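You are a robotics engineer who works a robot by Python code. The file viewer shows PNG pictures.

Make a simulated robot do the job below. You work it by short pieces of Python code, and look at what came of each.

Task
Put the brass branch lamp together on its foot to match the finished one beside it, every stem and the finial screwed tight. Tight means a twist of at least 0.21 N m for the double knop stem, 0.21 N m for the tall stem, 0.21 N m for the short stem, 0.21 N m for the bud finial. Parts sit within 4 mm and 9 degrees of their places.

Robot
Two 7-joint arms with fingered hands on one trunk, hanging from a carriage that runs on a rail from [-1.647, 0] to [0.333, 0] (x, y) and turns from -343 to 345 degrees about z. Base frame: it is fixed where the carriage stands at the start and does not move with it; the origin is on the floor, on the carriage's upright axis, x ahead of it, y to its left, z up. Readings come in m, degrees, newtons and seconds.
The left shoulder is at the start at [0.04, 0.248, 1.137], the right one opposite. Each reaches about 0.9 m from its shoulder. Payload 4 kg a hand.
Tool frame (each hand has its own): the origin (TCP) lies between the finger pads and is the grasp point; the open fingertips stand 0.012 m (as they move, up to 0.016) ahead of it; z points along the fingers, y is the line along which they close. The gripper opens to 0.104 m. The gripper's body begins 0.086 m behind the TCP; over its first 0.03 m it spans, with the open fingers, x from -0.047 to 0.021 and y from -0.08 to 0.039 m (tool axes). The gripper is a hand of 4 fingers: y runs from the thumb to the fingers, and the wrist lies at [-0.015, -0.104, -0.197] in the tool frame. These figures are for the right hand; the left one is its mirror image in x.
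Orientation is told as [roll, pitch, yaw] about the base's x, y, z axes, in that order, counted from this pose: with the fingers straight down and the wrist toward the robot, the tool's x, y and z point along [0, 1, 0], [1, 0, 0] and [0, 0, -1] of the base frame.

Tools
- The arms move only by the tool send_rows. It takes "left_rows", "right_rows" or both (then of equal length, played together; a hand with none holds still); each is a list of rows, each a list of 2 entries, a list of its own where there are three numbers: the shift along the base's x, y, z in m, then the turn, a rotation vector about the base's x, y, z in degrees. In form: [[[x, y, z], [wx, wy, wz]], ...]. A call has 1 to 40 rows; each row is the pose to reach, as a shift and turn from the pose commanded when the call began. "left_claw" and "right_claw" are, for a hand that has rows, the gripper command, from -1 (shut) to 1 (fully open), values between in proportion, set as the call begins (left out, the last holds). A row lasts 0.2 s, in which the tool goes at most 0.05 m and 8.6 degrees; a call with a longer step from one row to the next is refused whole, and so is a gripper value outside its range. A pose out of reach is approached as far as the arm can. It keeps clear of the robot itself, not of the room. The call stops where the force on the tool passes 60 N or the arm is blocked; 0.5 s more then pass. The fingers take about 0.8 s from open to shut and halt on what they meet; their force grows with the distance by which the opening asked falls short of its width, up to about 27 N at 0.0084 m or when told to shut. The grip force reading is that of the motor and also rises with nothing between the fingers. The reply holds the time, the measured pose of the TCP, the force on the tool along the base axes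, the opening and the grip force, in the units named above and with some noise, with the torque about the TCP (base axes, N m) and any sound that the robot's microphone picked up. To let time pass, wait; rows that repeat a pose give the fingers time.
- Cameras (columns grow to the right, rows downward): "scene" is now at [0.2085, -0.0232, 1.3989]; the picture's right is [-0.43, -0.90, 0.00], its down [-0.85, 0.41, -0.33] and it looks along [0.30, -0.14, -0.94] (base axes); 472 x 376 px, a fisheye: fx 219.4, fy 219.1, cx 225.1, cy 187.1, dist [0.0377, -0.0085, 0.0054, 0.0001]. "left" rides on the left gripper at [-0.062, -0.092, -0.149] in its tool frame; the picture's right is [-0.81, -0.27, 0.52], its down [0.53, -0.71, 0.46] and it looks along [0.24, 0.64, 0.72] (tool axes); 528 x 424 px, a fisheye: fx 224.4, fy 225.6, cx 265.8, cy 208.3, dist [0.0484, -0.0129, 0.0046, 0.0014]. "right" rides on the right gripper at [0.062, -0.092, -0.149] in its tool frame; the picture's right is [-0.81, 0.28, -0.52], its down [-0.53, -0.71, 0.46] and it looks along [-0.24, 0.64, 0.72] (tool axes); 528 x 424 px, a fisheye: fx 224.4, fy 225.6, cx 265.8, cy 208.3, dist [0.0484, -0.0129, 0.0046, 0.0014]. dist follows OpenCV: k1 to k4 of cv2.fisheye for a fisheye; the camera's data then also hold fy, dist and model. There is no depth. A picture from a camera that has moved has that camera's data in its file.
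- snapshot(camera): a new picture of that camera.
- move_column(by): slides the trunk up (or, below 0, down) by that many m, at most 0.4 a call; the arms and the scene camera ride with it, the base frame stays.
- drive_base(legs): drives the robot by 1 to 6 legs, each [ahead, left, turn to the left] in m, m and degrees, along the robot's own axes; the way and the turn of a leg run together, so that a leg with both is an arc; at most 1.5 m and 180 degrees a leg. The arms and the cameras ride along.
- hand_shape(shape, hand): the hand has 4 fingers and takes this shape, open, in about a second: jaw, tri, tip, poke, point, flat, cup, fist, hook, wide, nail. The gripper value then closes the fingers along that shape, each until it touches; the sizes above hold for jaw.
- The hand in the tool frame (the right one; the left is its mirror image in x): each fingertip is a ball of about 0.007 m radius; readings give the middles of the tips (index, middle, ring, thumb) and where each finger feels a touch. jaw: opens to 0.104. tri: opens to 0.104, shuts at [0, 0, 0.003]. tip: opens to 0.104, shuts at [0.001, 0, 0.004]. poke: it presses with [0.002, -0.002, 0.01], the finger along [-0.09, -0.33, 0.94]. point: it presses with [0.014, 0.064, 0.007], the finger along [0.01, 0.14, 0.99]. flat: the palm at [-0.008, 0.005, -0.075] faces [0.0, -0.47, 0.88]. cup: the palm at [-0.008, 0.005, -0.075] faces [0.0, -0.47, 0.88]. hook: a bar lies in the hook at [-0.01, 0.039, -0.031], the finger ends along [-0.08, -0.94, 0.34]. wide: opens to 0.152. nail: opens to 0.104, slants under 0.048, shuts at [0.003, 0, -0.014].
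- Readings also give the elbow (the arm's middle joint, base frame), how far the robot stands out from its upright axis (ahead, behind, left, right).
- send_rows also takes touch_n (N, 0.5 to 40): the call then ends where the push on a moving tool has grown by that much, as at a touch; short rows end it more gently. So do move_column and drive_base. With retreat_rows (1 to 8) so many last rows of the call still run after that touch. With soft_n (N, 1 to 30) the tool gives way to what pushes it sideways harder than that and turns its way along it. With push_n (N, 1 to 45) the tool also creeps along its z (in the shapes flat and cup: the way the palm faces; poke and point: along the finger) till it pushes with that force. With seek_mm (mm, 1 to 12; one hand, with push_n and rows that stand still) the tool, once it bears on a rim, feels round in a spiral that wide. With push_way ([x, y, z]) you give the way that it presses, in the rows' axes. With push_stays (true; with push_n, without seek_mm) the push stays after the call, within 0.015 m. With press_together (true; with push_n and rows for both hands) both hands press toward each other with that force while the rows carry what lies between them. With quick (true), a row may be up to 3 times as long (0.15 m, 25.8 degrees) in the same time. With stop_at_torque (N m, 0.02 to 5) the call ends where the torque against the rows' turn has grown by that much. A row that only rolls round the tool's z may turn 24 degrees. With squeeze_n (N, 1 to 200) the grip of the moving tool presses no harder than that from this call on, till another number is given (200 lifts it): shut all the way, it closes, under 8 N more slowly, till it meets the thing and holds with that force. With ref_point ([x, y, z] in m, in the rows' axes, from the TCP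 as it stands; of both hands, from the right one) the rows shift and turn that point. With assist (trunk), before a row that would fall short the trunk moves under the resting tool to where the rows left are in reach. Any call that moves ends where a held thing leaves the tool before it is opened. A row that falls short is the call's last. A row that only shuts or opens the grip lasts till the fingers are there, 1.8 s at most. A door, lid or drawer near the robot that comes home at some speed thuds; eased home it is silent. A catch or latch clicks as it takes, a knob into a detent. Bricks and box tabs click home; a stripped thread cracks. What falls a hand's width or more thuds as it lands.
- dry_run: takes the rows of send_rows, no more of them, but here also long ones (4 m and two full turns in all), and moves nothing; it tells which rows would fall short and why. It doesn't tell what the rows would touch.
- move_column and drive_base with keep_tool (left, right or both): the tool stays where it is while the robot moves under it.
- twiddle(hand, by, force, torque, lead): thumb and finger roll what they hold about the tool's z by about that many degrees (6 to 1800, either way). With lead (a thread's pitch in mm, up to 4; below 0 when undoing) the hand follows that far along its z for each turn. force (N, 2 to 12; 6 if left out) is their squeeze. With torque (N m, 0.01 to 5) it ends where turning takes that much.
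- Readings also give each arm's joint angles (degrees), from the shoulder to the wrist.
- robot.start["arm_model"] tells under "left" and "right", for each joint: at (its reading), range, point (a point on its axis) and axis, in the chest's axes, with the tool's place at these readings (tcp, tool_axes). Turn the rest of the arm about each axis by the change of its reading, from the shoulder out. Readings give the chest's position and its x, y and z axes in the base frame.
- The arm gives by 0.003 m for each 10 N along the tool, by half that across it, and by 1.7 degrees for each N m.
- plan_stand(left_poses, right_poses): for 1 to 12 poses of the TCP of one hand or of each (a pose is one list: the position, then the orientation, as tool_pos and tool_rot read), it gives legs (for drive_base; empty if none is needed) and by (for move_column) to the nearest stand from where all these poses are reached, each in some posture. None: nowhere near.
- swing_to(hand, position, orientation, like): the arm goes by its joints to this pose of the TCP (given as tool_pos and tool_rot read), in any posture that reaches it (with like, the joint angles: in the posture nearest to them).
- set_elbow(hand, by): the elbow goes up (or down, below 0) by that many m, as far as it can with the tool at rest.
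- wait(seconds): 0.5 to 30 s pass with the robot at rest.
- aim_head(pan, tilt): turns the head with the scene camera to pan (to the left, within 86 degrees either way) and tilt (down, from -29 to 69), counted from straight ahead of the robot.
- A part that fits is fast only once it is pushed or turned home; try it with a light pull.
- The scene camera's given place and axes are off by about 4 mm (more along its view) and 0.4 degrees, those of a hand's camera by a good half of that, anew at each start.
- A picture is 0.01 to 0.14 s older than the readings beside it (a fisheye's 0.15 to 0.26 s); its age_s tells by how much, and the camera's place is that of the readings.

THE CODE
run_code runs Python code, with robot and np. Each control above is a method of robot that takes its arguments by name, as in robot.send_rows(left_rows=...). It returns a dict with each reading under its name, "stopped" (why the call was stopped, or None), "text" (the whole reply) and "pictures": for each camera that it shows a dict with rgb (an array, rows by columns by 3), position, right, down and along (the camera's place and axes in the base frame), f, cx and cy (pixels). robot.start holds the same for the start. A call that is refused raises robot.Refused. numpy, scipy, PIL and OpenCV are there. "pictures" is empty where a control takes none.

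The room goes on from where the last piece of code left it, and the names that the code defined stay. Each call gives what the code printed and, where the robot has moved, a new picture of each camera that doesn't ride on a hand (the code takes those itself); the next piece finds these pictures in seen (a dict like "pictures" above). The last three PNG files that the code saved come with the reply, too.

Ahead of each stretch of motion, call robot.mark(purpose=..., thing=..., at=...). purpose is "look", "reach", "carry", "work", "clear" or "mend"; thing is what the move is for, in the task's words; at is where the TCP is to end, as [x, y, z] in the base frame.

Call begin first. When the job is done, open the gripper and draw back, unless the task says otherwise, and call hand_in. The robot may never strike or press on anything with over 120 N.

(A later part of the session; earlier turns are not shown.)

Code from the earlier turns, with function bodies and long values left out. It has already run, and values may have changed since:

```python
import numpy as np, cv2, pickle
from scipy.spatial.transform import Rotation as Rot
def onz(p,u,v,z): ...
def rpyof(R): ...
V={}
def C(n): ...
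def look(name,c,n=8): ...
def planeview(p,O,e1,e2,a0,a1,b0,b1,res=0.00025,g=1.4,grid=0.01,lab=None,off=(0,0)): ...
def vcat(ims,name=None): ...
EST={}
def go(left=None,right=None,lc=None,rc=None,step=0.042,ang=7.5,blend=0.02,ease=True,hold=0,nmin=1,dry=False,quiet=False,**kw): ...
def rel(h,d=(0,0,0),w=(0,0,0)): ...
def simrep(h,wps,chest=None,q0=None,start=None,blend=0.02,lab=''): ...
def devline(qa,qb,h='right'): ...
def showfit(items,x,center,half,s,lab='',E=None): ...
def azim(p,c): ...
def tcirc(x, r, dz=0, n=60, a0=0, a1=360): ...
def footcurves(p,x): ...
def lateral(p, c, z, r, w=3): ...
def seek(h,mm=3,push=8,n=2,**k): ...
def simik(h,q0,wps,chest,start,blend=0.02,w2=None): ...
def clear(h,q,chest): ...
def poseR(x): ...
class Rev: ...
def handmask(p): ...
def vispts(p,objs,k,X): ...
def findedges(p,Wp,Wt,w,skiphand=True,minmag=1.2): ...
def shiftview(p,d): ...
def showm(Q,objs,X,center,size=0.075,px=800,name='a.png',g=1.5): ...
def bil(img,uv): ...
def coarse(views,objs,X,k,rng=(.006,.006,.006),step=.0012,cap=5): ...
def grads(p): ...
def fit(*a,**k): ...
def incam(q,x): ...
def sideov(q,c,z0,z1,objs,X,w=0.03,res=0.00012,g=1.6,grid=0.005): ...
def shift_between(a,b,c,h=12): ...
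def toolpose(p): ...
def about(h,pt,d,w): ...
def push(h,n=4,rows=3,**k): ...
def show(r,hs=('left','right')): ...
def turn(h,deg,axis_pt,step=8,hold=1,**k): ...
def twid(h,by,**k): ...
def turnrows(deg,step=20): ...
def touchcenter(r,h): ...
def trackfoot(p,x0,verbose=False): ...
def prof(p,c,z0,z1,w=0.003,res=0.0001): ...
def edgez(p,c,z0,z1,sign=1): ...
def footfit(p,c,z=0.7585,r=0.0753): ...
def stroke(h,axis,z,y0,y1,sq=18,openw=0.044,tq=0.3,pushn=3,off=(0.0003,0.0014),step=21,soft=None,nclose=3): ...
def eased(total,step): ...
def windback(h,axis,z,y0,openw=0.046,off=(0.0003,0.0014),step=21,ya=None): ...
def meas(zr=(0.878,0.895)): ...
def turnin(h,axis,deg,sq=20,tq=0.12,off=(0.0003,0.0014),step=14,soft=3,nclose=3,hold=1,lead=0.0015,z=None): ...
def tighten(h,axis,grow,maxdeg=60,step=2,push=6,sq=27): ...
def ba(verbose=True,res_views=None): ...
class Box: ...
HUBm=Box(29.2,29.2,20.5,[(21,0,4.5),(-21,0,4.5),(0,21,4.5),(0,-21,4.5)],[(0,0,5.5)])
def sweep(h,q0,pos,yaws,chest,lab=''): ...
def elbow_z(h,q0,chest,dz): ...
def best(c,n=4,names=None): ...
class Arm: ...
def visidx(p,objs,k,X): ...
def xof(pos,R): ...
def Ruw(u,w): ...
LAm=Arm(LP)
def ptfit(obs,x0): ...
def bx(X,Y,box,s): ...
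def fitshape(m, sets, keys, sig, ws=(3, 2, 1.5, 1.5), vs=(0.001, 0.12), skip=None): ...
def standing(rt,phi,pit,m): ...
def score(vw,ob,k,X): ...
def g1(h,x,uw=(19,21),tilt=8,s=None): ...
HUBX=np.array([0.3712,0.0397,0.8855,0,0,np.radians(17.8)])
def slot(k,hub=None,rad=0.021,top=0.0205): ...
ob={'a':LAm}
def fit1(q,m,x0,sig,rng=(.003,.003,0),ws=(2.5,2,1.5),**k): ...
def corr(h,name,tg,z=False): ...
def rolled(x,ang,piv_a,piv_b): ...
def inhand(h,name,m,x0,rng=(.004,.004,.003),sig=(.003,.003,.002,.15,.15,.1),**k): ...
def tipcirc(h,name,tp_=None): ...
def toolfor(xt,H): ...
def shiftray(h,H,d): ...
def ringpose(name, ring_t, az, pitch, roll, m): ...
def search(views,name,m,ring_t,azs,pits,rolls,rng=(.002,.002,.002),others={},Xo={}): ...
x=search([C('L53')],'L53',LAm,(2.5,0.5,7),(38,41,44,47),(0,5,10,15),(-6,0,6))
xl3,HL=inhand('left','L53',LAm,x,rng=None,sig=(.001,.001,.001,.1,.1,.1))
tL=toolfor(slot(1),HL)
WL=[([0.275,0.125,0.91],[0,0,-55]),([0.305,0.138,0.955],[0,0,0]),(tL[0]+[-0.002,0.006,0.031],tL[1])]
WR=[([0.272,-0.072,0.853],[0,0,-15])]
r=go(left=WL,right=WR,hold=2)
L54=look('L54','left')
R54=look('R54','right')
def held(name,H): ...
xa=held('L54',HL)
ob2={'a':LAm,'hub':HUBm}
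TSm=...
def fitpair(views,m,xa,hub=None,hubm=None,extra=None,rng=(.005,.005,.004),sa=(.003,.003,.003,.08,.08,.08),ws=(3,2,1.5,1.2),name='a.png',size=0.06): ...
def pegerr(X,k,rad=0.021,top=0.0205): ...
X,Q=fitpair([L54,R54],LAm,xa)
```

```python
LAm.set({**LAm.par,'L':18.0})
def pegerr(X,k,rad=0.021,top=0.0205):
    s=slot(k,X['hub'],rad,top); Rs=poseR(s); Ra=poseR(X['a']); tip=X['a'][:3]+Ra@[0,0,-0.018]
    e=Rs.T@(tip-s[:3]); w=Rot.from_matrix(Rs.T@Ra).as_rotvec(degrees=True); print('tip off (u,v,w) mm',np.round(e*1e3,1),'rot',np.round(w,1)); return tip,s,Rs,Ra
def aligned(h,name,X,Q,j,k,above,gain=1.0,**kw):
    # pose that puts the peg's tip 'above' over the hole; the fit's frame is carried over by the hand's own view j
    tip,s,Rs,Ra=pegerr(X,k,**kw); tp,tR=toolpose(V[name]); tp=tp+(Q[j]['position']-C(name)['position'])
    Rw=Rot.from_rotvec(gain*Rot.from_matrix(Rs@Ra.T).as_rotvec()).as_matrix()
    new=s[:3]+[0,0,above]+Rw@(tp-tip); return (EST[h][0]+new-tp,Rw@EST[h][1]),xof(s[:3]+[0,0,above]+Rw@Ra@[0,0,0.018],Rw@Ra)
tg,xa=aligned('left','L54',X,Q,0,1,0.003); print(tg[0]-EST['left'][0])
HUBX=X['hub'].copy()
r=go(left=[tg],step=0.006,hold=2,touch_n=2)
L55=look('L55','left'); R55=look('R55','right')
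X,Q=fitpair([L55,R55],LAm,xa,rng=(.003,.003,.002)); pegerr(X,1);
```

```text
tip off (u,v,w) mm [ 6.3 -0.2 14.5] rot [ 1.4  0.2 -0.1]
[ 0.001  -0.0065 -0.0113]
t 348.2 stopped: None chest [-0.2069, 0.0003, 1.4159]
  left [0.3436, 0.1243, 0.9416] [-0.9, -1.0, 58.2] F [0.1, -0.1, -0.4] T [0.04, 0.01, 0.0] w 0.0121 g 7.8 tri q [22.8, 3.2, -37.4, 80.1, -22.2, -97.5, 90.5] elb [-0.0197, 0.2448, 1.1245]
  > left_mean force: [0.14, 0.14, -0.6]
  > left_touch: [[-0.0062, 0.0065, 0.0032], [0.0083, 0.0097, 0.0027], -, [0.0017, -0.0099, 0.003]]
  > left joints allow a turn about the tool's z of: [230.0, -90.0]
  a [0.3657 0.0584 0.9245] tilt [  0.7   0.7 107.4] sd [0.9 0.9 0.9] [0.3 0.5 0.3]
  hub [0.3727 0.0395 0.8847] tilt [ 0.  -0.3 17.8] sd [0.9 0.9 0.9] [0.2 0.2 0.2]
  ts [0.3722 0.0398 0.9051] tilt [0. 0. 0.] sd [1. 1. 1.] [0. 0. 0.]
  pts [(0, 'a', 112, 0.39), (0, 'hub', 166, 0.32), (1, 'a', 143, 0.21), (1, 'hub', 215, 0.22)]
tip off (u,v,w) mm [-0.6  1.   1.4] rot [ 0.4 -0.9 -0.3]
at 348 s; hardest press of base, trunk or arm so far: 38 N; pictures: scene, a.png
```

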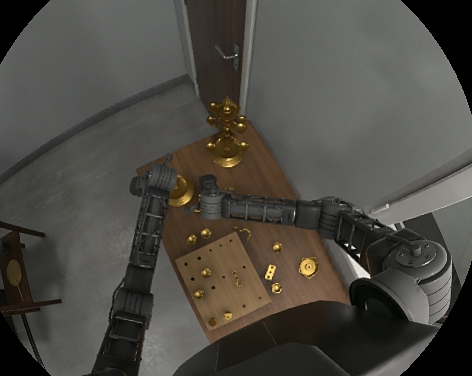

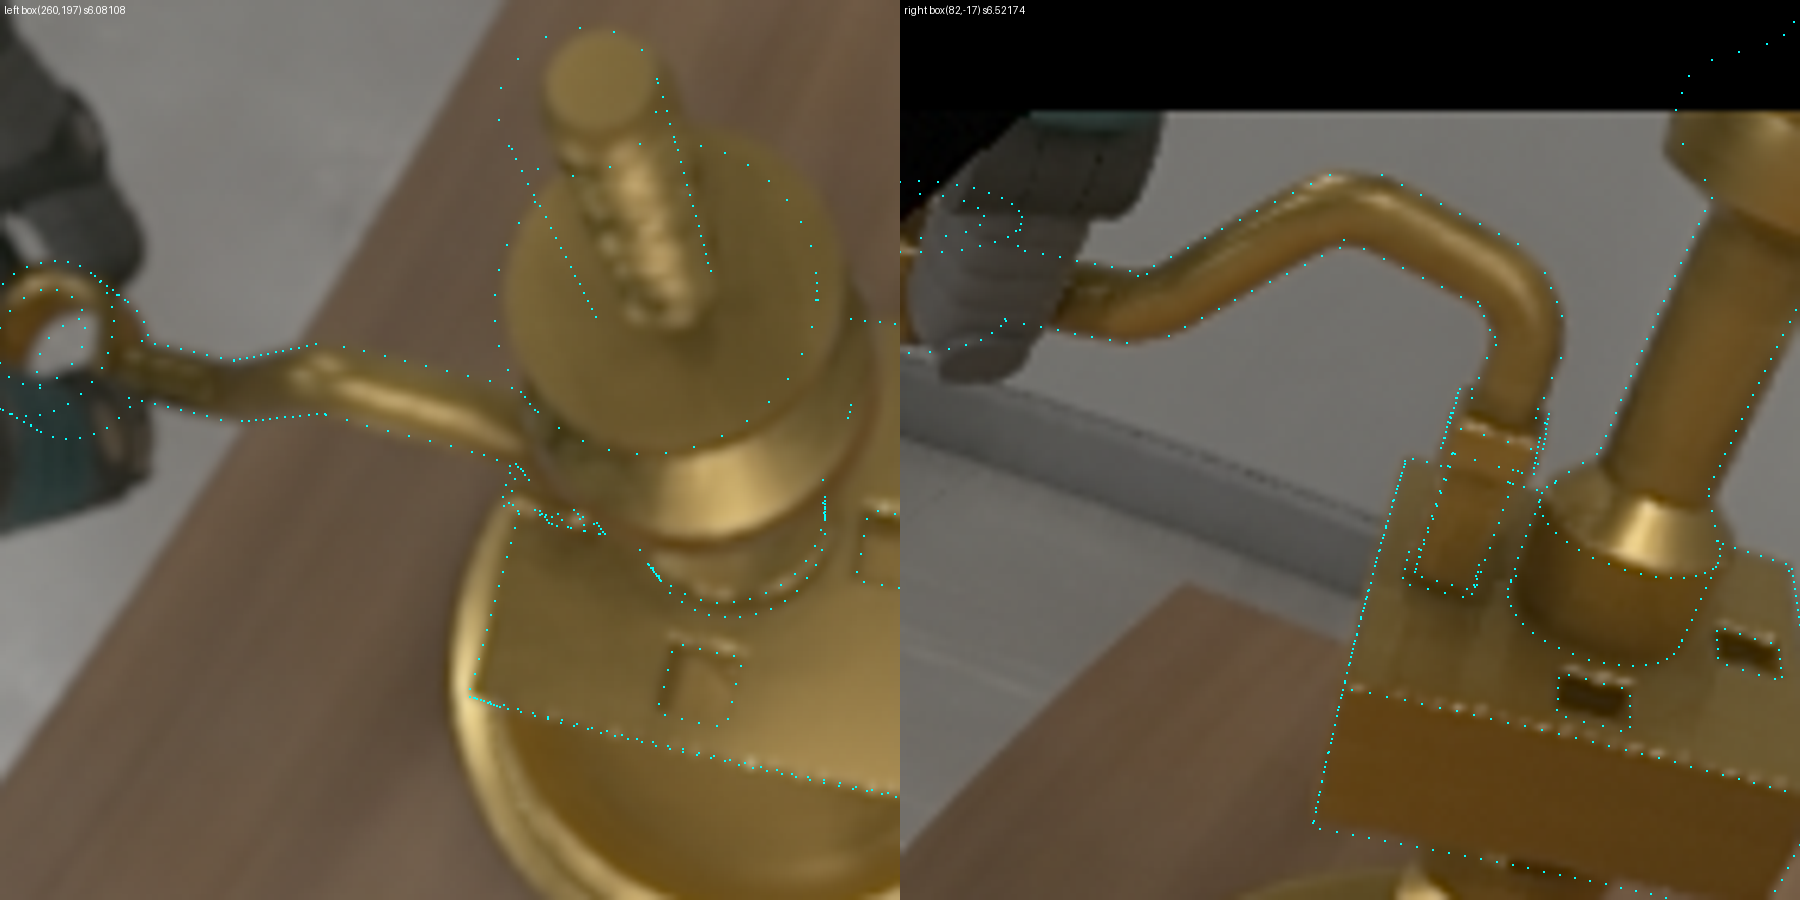

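```python
tip,s,Rs,Ra=pegerr(X,1)
d=Rs@np.array([0.0005,-0.0007,0])
r=go(left=[rel('left',d+[0,0,-0.0005]),rel('left',d+[0,0,-0.006])],step=0.002,blend=0.0003,hold=2,touch_n=2)
L56=look('L56','left'); R56=look('R56','right')
xa=X['a'].copy(); xa[:3]+=d+[0,0,-0.006]
X,Q=fitpair([L56,R56],LAm,xa,rng=(.002,.002,.004)); pegerr(X,1);
```

```text
tip off (u,v,w) mm [-0.6  1.   1.4] rot [ 0.4 -0.9 -0.3]
t 349.8 stopped: None chest [-0.2068, 0.0002, 1.4159]
  left [0.3444, 0.1246, 0.9344] [-1.2, -1.1, 58.4] F [0.3, 0.3, 0.4] T [0.0, -0.03, -0.01] w 0.0122 g 8.4 tri q [22.7, 3.0, -37.4, 79.1, -22.3, -96.5, 90.9] elb [-0.0197, 0.2448, 1.1245]
  > left_mean force: [-0.43, 0.28, 0.15]
  > left_touch: [[-0.0059, 0.0058, 0.004], [0.0078, 0.0091, 0.0023], -, [0.0024, -0.0104, 0.0027]]
  > left joints allow a turn about the tool's z of: [220.0, -90.0]
  a [0.3662 0.0584 0.9228] tilt [ -2.1   1.6 106.7] sd [0.9 0.9 0.9] [0.3 0.5 0.2]
  hub [0.3729 0.0396 0.8841] tilt [ 0.  -0.3 17.9] sd [0.9 0.9 0.9] [0.2 0.2 0.2]
  ts [0.3722 0.0398 0.9051] tilt [0. 0. 0.] sd [1. 1. 1.] [0. 0. 0.]
  pts [(0, 'a', 105, 0.34), (0, 'hub', 164, 0.31), (1, 'a', 155, 0.35), (1, 'hub', 210, 0.21)]
tip off (u,v,w) mm [-1.4  1.3  0.2] rot [ 2.2  1.5 -1.2]
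at 350 s; hardest press of base, trunk or arm so far: 38 N; pictures: scene, a.png
```

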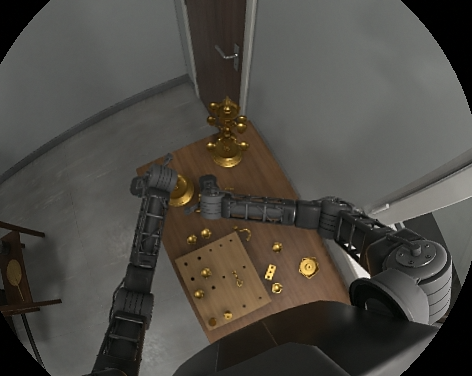

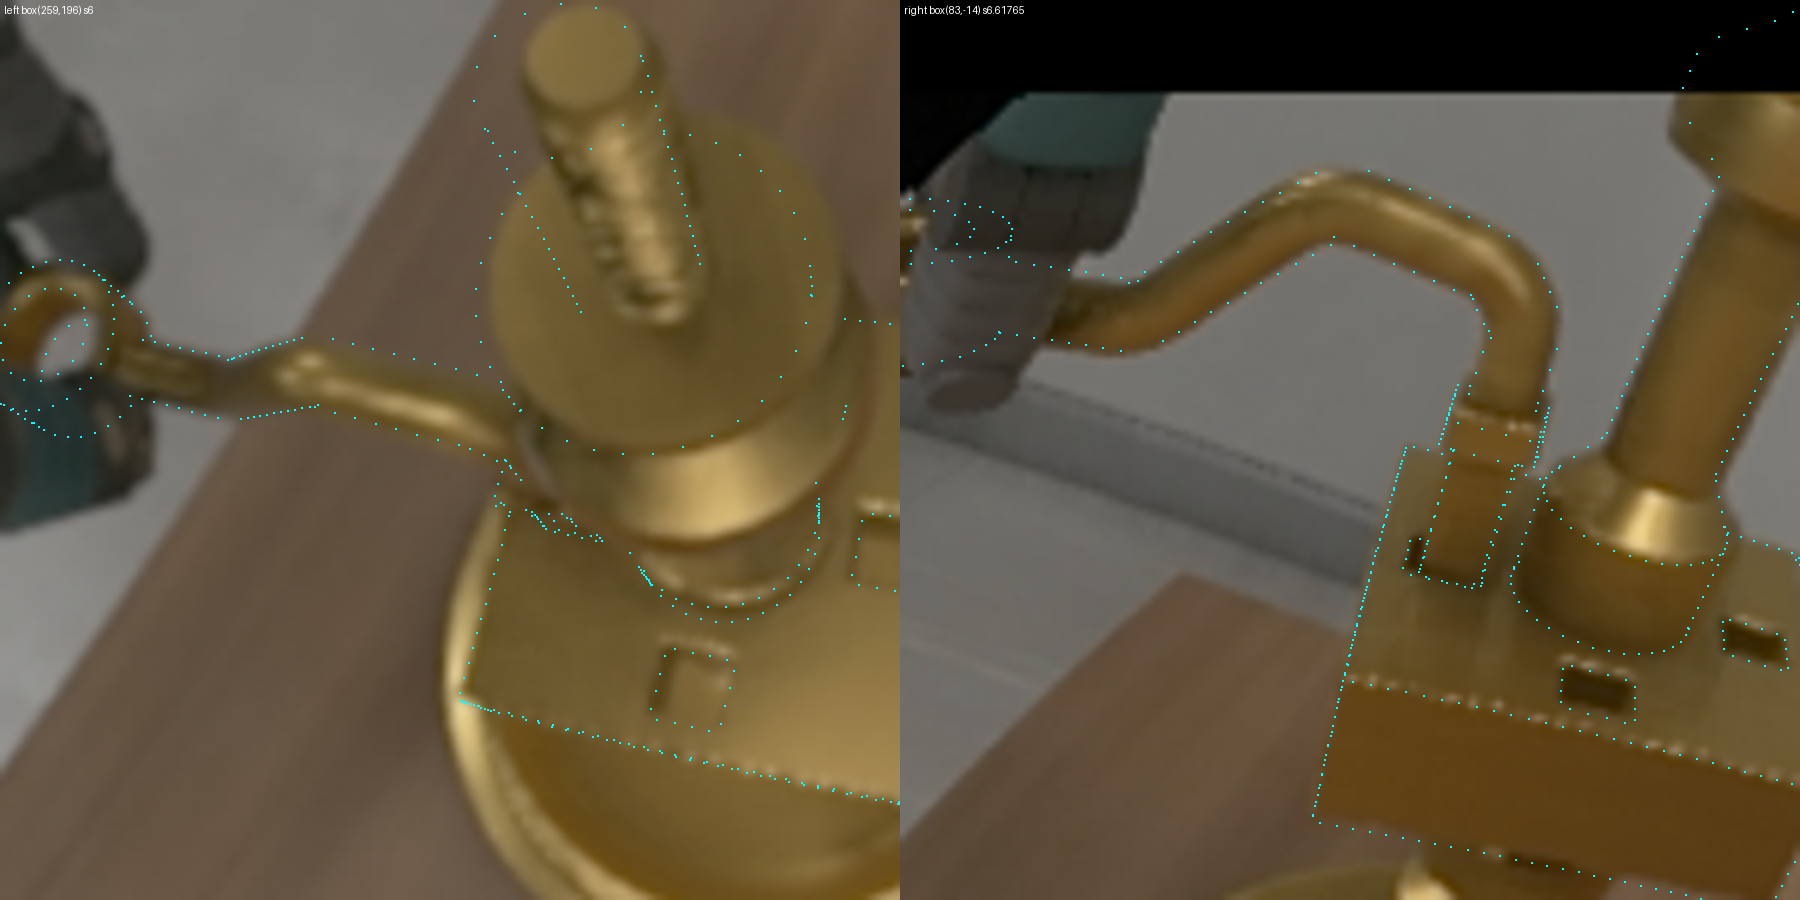

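```python
tip,s,Rs,Ra=pegerr(X,1)
d=Rs@np.array([0.0013,-0.0014,0])
r=go(left=[rel('left',d*0.5+[0,0,0.0015]),rel('left',d+[0,0,0.0015]),rel('left',d+[0,0,-0.001])],step=0.002,blend=0.0003,hold=2,touch_n=2)
L57=look('L57','left'); R57=look('R57','right')
xa=X['a'].copy(); xa[:3]+=d+[0,0,-0.002]
X,Q=fitpair([L57,R57],LAm,xa,rng=(.002,.002,.004)); pegerr(X,1);
```

```text
tip off (u,v,w) mm [-1.4  1.3  0.2] rot [ 2.2  1.5 -1.2]
t 351.2 stopped: None chest [-0.2067, 0.0002, 1.4156]
  left [0.3454, 0.1266, 0.9347] [-1.2, -1.1, 58.4] F [-0.6, 0.1, -0.4] T [0.0, -0.01, 0.01] w 0.0122 g 7.9 tri q [23.2, 3.7, -38.1, 79.0, -21.3, -96.6, 91.5] elb [-0.0143, 0.2486, 1.1274]
  > left_mean force: [0.4, -0.29, -0.41]
  > left_touch: [[-0.0057, 0.0057, 0.0044], [0.0081, 0.0083, 0.0031], -, [0.001, -0.0103, 0.0026]]
  > left joints allow a turn about the tool's z of: [220.0, -90.0]
  a [0.3666 0.0601 0.9206] tilt [ -2.4   2.1 106.5] sd [0.9 0.9 0.9] [0.3 0.5 0.2]
  hub [0.3729 0.0398 0.8842] tilt [ 0.1 -0.2 17.8] sd [0.9 0.9 0.9] [0.2 0.2 0.2]
  ts [0.3722 0.0398 0.9051] tilt [0. 0. 0.] sd [1. 1. 1.] [0. 0. 0.]
  pts [(0, 'a', 104, 0.36), (0, 'hub', 164, 0.28), (1, 'a', 151, 0.29), (1, 'hub', 221, 0.24)]
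tip off (u,v,w) mm [-0.3  0.6 -2.1] rot [ 2.8  1.7 -1.3]
at 351 s; hardest press of base, trunk or arm so far: 38 N; pictures: scene, a.png
```

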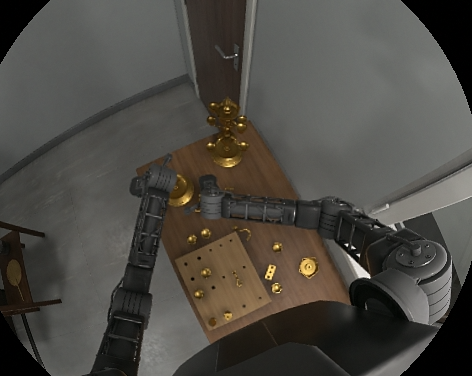

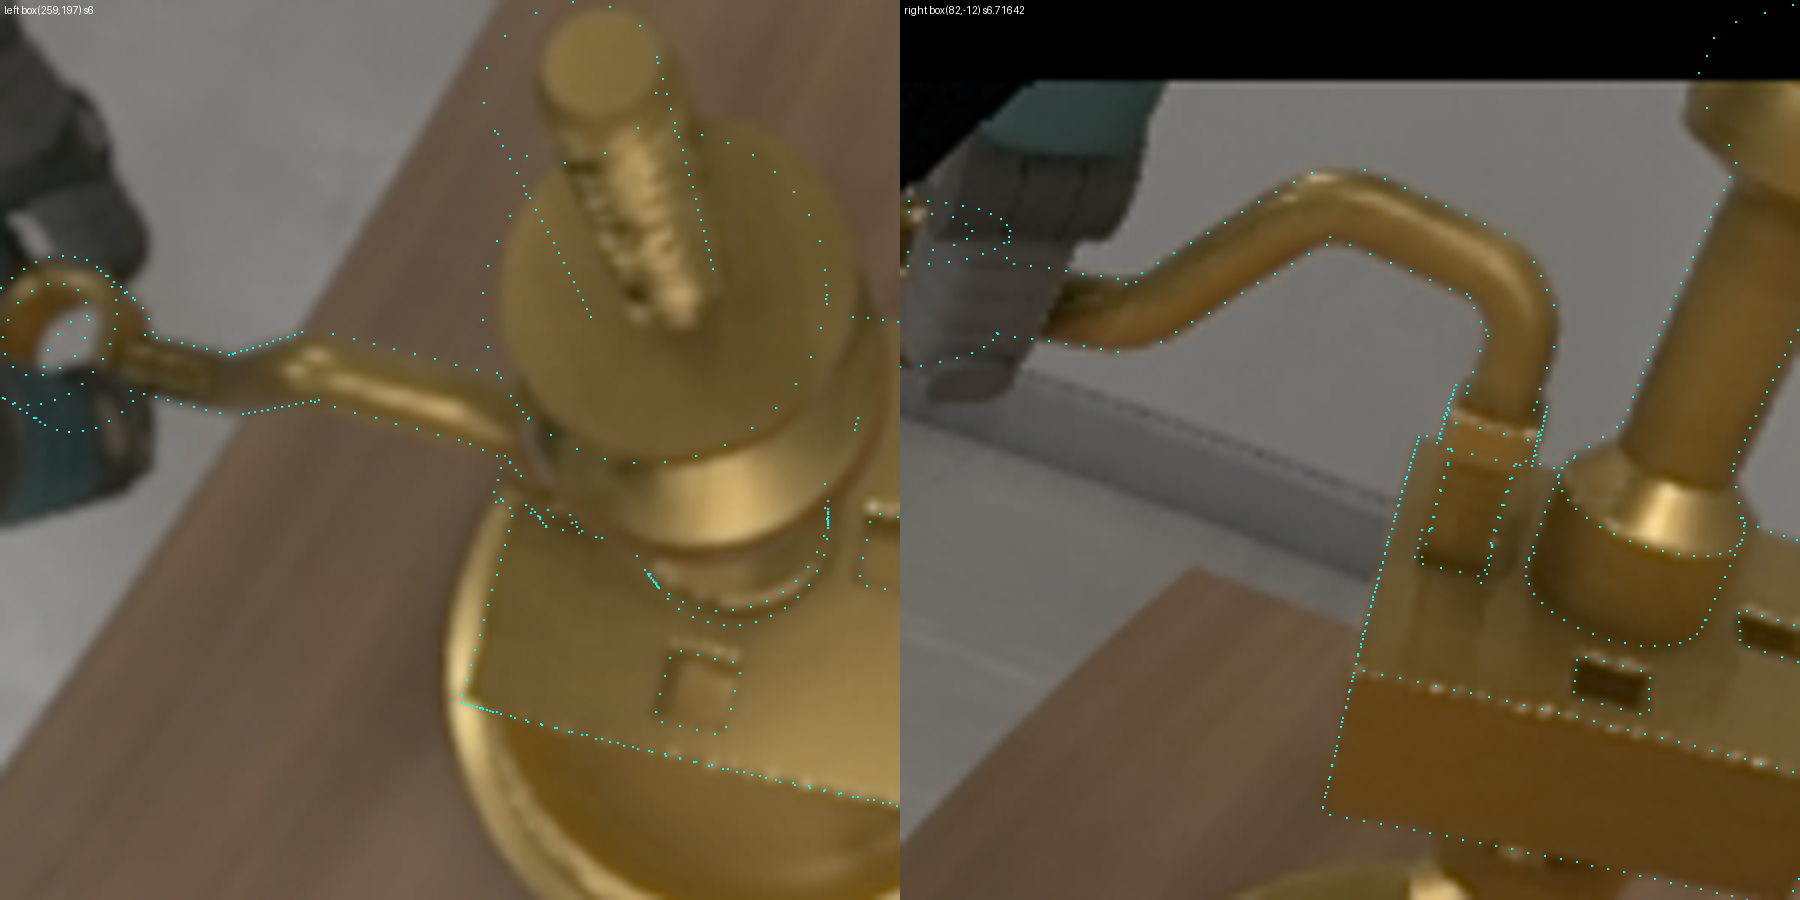

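```python
tg1,xa=aligned('left','L57',X,Q,0,1,-0.006,gain=0.8)
tg2=(tg1[0]+[0,0,-0.0125],tg1[1]); print(tg1[0]-EST['left'][0])
r=go(left=[tg1,tg2],step=0.003,blend=0.001,hold=2,touch_n=2.5)
L58=look('L58','left'); R58=look('R58','right')
xa[2]-=0.012
X,Q=fitpair([L58,R58],LAm,xa,rng=(.002,.002,.006)); pegerr(X,1);
```

```text
tip off (u,v,w) mm [-0.3  0.6 -2.1] rot [ 2.8  1.7 -1.3]
[-0.0017 -0.001  -0.0023]
t 353.2 stopped: None chest [-0.2068, 0.0003, 1.4156]
  left [0.3439, 0.1253, 0.9209] [-1.3, -3.8, 59.3] F [-0.7, -0.2, -0.2] T [-0.01, 0.02, 0.0] w 0.0115 g 7.9 tri q [22.9, 2.9, -39.6, 76.0, -24.3, -95.3, 94.7] elb [-0.0164, 0.2457, 1.1221]
  > left_mean force: [0.18, 0.25, -0.03]
  > left_touch: [[-0.0055, 0.0054, 0.0035], [0.0084, 0.0091, 0.0029], -, [0.0009, -0.0099, 0.0027]]
  > left joints allow a turn about the tool's z of: [220.0, -80.0]
  a [0.3661 0.0593 0.9072] tilt [ -1.1  -3.1 107.1] sd [0.9 0.9 0.9] [0.3 0.7 0.3]
  hub [0.3728 0.0396 0.8844] tilt [ 0.1 -0.3 17.6] sd [0.9 0.9 0.9] [0.2 0.2 0.2]
  ts [0.3722 0.0398 0.9051] tilt [0. 0. 0.] sd [1. 1. 1.] [0. 0. 0.]
  pts [(0, 'a', 92, 0.43), (0, 'hub', 156, 0.33), (1, 'a', 147, 0.29), (1, 'hub', 198, 0.19)]
tip off (u,v,w) mm [ -0.7  -0.4 -15.7] rot [-2.6  1.9 -0.5]
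at 353 s; hardest press of base, trunk or arm so far: 38 N; pictures: scene, a.png
```

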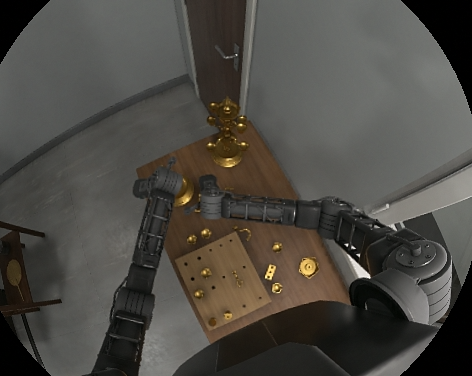

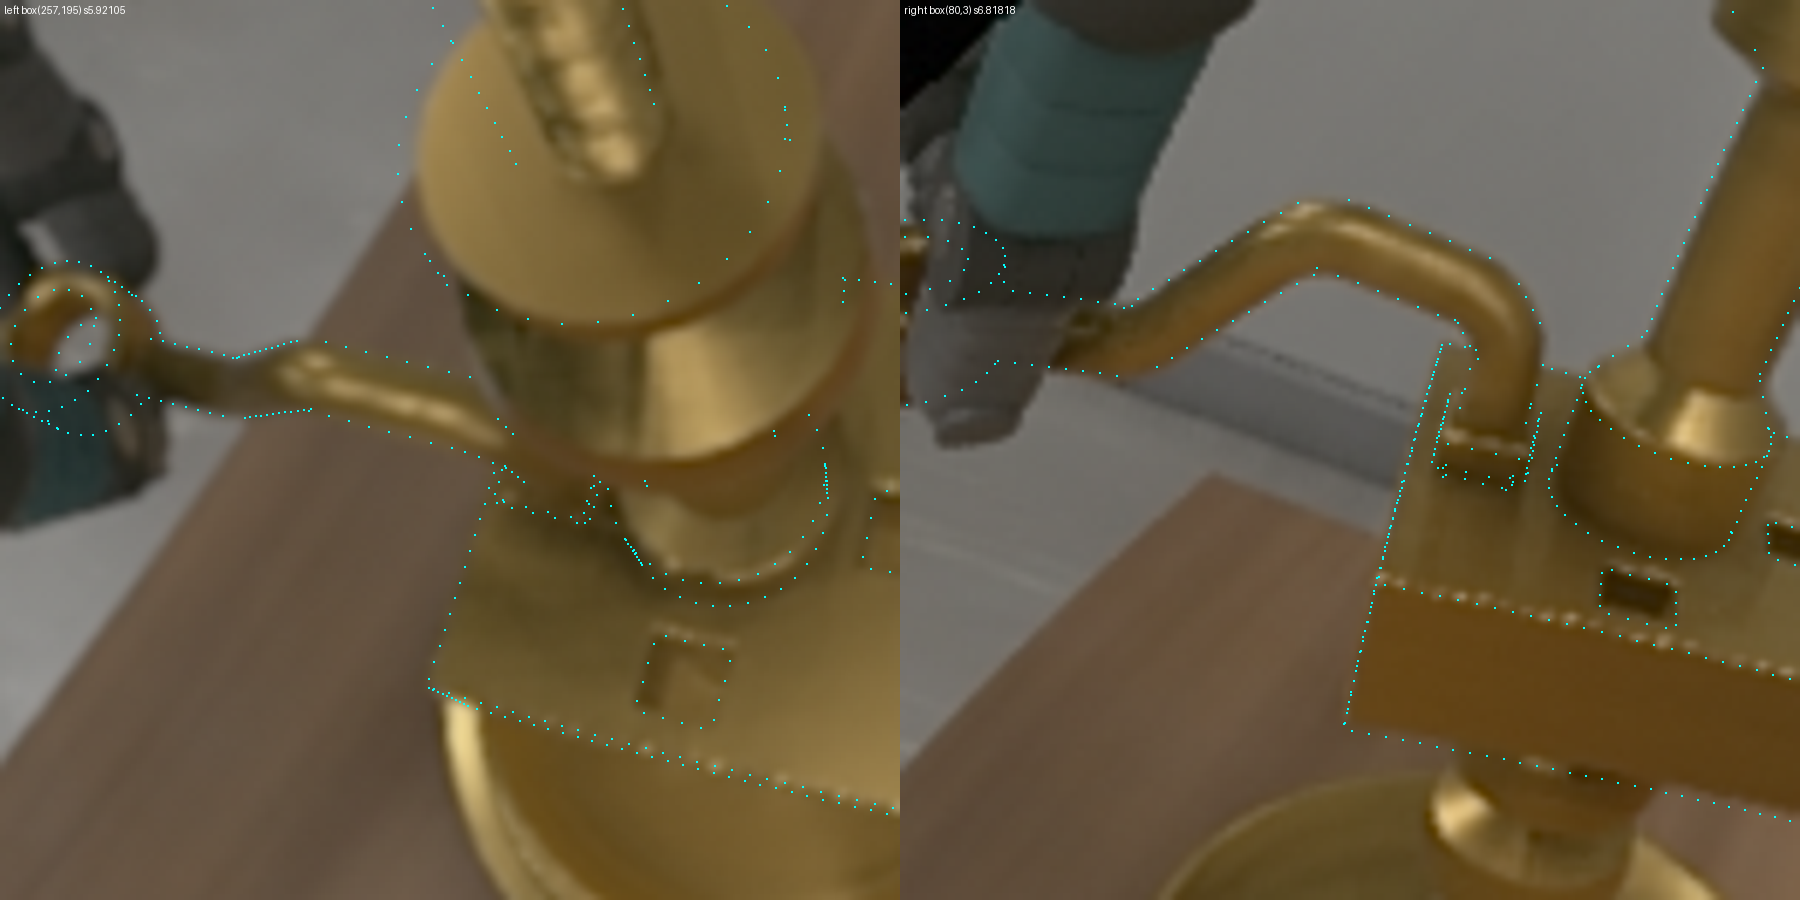

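```python
tip,s,Rs,Ra=pegerr(X,1)
ring=X['a'][:3]+Ra@[0.0708,0,0.0065]
tg=about('left',ring,np.array([0,0,-0.0012]),np.degrees(Rs@np.radians([1.0,-2.5,0])))
r=go(left=[tg],step=0.002,nmin=2,hold=2,touch_n=2.5)
L59=look('L59','left'); R59=look('R59','right')
def radial(q,k,z0,z1,r0=-0.005,r1=0.11,res=0.00015,hub=None,**kw):
    hub=HUBX if hub is None else hub; ph=hub[5]+k*np.pi/2; e=np.array([np.cos(ph),np.sin(ph),0])
    return planeview(q,[hub[0],hub[1],0],e,[0,0,1],r0,r1,z0,z1,res,grid=0.005,g=1.7,**kw)
vcat([radial(R58,1,0.885,0.945),radial(R59,1,0.885,0.945)],'b.png')
X,Q=fitpair([L59,R59],LAm,X['a'],rng=(.002,.002,.003)); pegerr(X,1);
```

```text
tip off (u,v,w) mm [ -0.7  -0.4 -15.7] rot [-2.6  1.9 -0.5]
t 354.2 stopped: None chest [-0.2067, 0.0003, 1.4156]
  left [0.3433, 0.1247, 0.9194] [1.2, -4.5, 59.0] F [-0.3, 0.7, 0.6] T [-0.02, -0.01, 0.02] w 0.0114 g 8.2 tri q [24.2, 1.9, -40.1, 73.6, -24.7, -96.6, 93.7] elb [-0.0093, 0.2398, 1.1261]
  > left_mean force: [-0.15, 0.57, 0.48]
  > left_touch: [[-0.0067, 0.0065, 0.004], [0.0077, 0.0093, 0.0026], -, [0.0011, -0.0098, 0.0038]]
  > left joints allow a turn about the tool's z of: [210.0, -70.0]
  a [0.3659 0.0594 0.9074] tilt [ -1.6  -3.7 107. ] sd [0.9 0.9 0.9] [0.3 0.6 0.2]
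  hub [0.3724 0.0396 0.8847] tilt [-0.  -0.3 17.8] sd [0.9 0.9 0.9] [0.2 0.2 0.2]
  ts [0.3722 0.0398 0.9051] tilt [0. 0. 0.] sd [1. 1. 1.] [0. 0. 0.]
  pts [(0, 'a', 94, 0.43), (0, 'hub', 188, 0.24), (1, 'a', 144, 0.28), (1, 'hub', 200, 0.18)]
tip off (u,v,w) mm [ -0.9  -0.8 -15.7] rot [-3.   2.6 -0.7]
at 354 s; hardest press of base, trunk or arm so far: 38 N; pictures: scene, b.png, a.png
```

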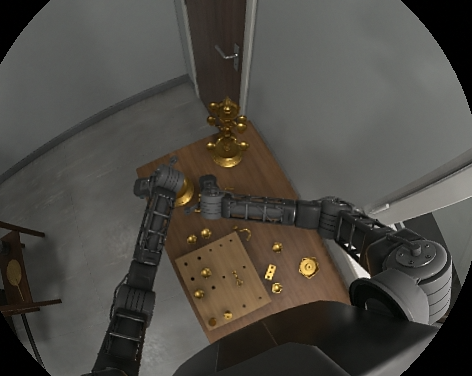

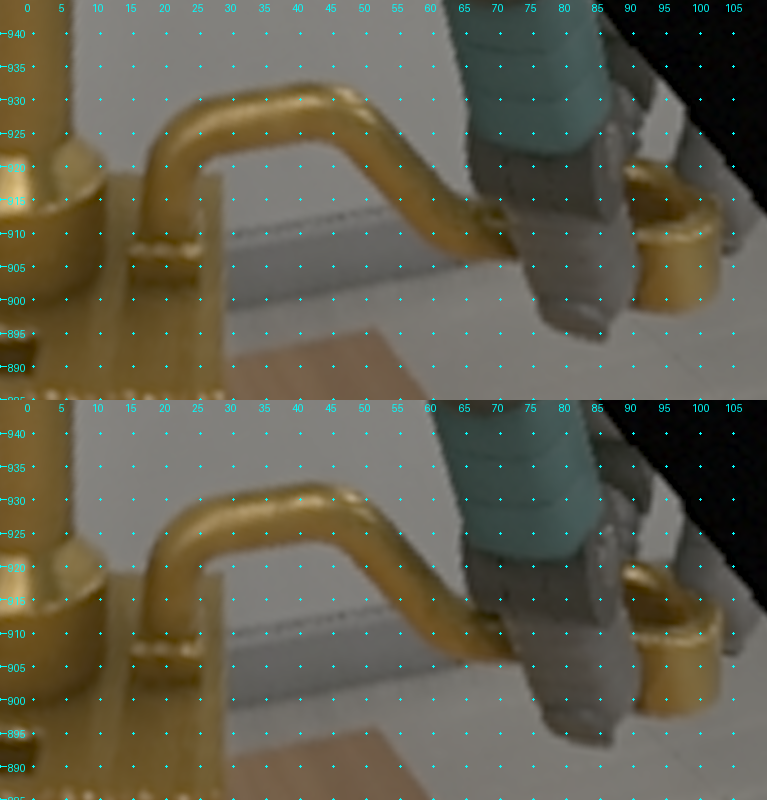

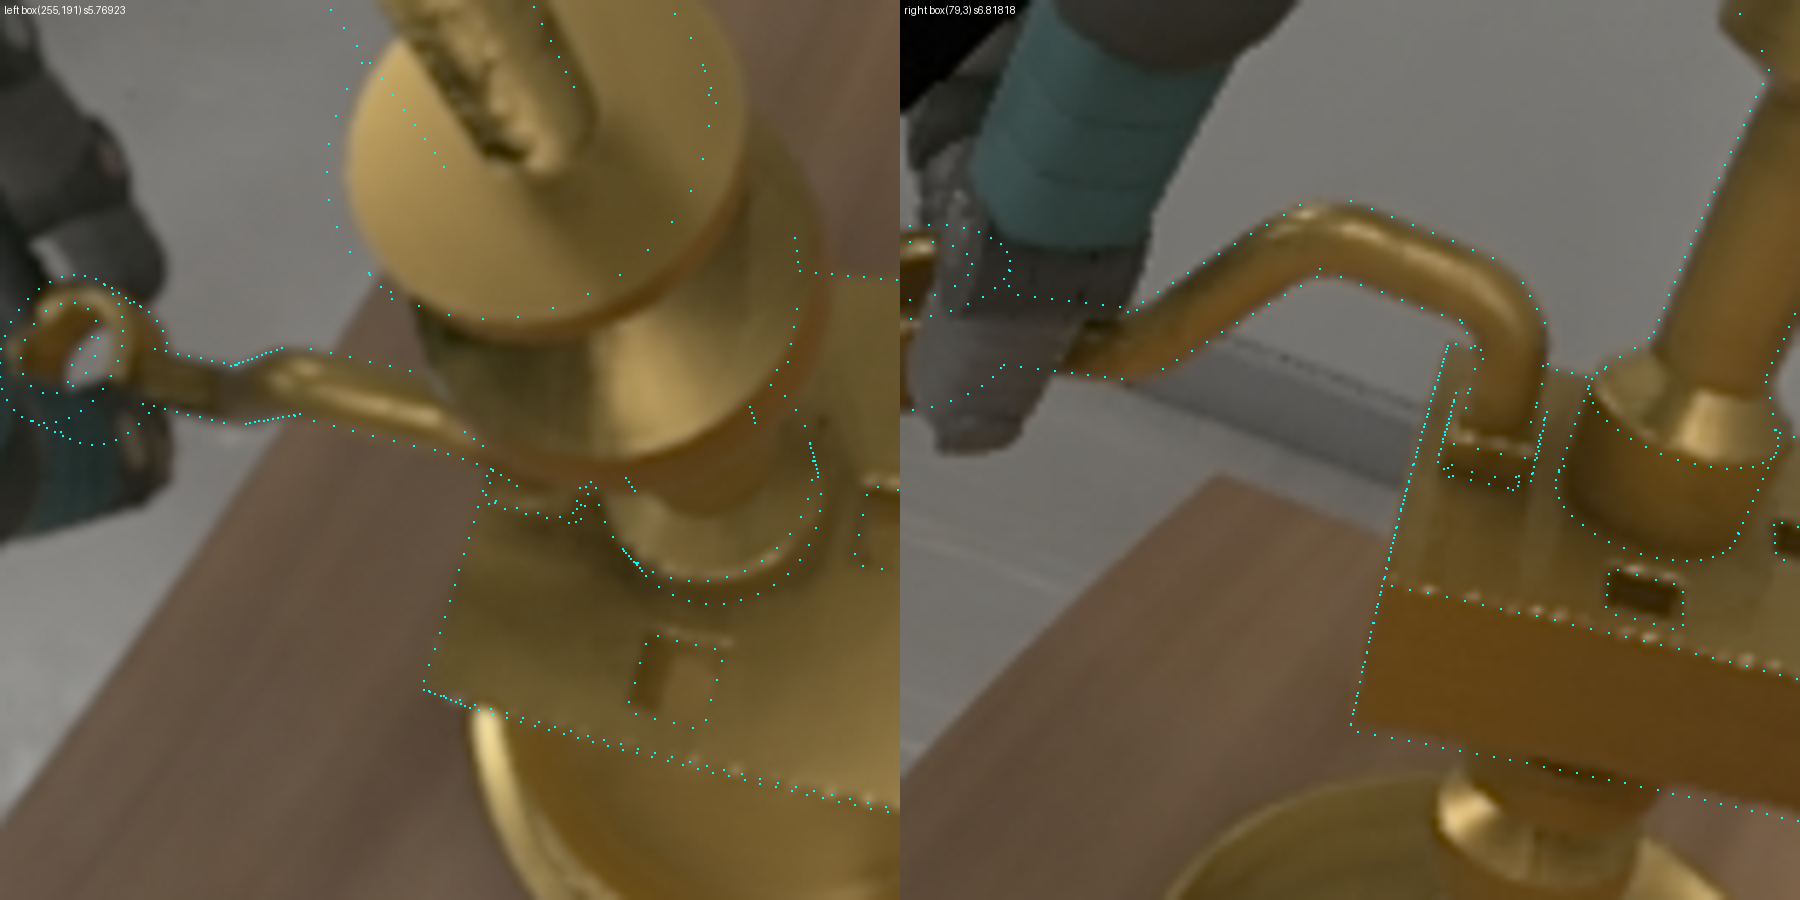

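```python
HUBX=X['hub'].copy()
q=C('R50')
ringp=onz(q,(1198-924)/1.75,326/1.75,0.767); tipp=onz(q,(1147-924)/1.75,423/1.75,0.766); fl=onz(q,(1175-924)/1.75,428/1.75,0.763); print(ringp,tipp,fl)
def lying(org,phi,side=1):
    # side=+1: v up.  u lifts 4.6 deg to the ring, w dips 10.8 deg to the arch
    u=np.array([np.cos(phi),np.sin(phi),0.081]); w=np.array([side*np.sin(phi),-side*np.cos(phi),-0.188]); return xof([org[0],org[1],0.7633],Ruw(u,w))
def fitlying(views,m,org,phi,side=1,dphi=8,name='a.png'):
    ob_={'a':m}; o=[]
    for d in np.arange(-dphi,dphi+.1,2):
        X=coarse(views,ob_,{'a':lying(org,phi+np.radians(d),side)},'a',rng=(.007,.007,0),step=.001); o.append((score(views,ob_,'a',X),X['a']))
    x=max(o,key=lambda t:t[0])[1]
    X,Q=fit(views,ob_,{'a':x},{'a':[.002,.002,.001,.03,.03,.04]},ws=(2.5,2,1.5)); x=X['a']; print(np.round(poseR(x),2),'phi',np.degrees(np.arctan2(poseR(x)[1,0],poseR(x)[0,0])))
    showm(Q,ob_,X,x[:3]+poseR(x)@[0.035,0,0.003],size=0.06,px=500,name=name); return x
d=ringp-fl; w_=fl-tipp; side_=np.sign(np.cross(w_,d)[2]); print(side_)
XA3=fitlying([C('R50'),C('L50'),C('R54')],LAm,fl,np.arctan2(d[1],d[0])+side_*np.radians(5),side_,name='a.png')
XA2=fitlying([C('R32'),C('R45'),C('R50')],LAm,[0.05,-0.149],np.radians(36),1,name='b.png')
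XA1=fitlying([C('R12'),C('R50'),C('R54')],LAm,[0.2747,-0.1747],np.radians(143),1,dphi=2,name='c.png')
```

```text
[ 0.3033 -0.0489  0.767 ] [0.2572 0.0133 0.766 ] [ 0.2471 -0.0011  0.763 ]
1.0
  a [0.2489 0.0022 0.7635] tilt [ 78.9 -60.8 -34. ] sd [0.7 0.7 0.8] [0.6 0.4 0.5]
  pts [(0, 'a', 198, 0.41), (1, 'a', 192, 0.51), (2, 'a', 219, 0.44)]
[[ 0.78 -0.15 -0.6 ]
 [-0.62 -0.09 -0.78]
 [ 0.06  0.98 -0.17]] phi -38.216037508313796
  a [ 0.0494 -0.1524  0.7629] tilt [79.5 61.1 41.9] sd [0.7 0.7 0.6] [0.4 0.5 0.5]
  pts [(0, 'a', 201, 0.39), (1, 'a', 181, 0.4), (2, 'a', 216, 0.34)]
[[ 0.8   0.05  0.6 ]
 [ 0.6  -0.19 -0.78]
 [ 0.08  0.98 -0.18]] phi 36.74160328933854
  a [ 0.2742 -0.1753  0.7628] tilt [-79.8  59.4 148. ] sd [0.6 0.7 0.6] [0.4 0.3 0.4]
  pts [(0, 'a', 222, 0.31), (1, 'a', 219, 0.39), (2, 'a', 130, 0.36)]
[[-0.79  0.16  0.59]
 [ 0.61  0.08  0.79]
 [ 0.08  0.98 -0.16]] phi 142.59805362782436
at 354 s; hardest press of base, trunk or arm so far: 38 N; pictures: a.png, b.png, c.png
```

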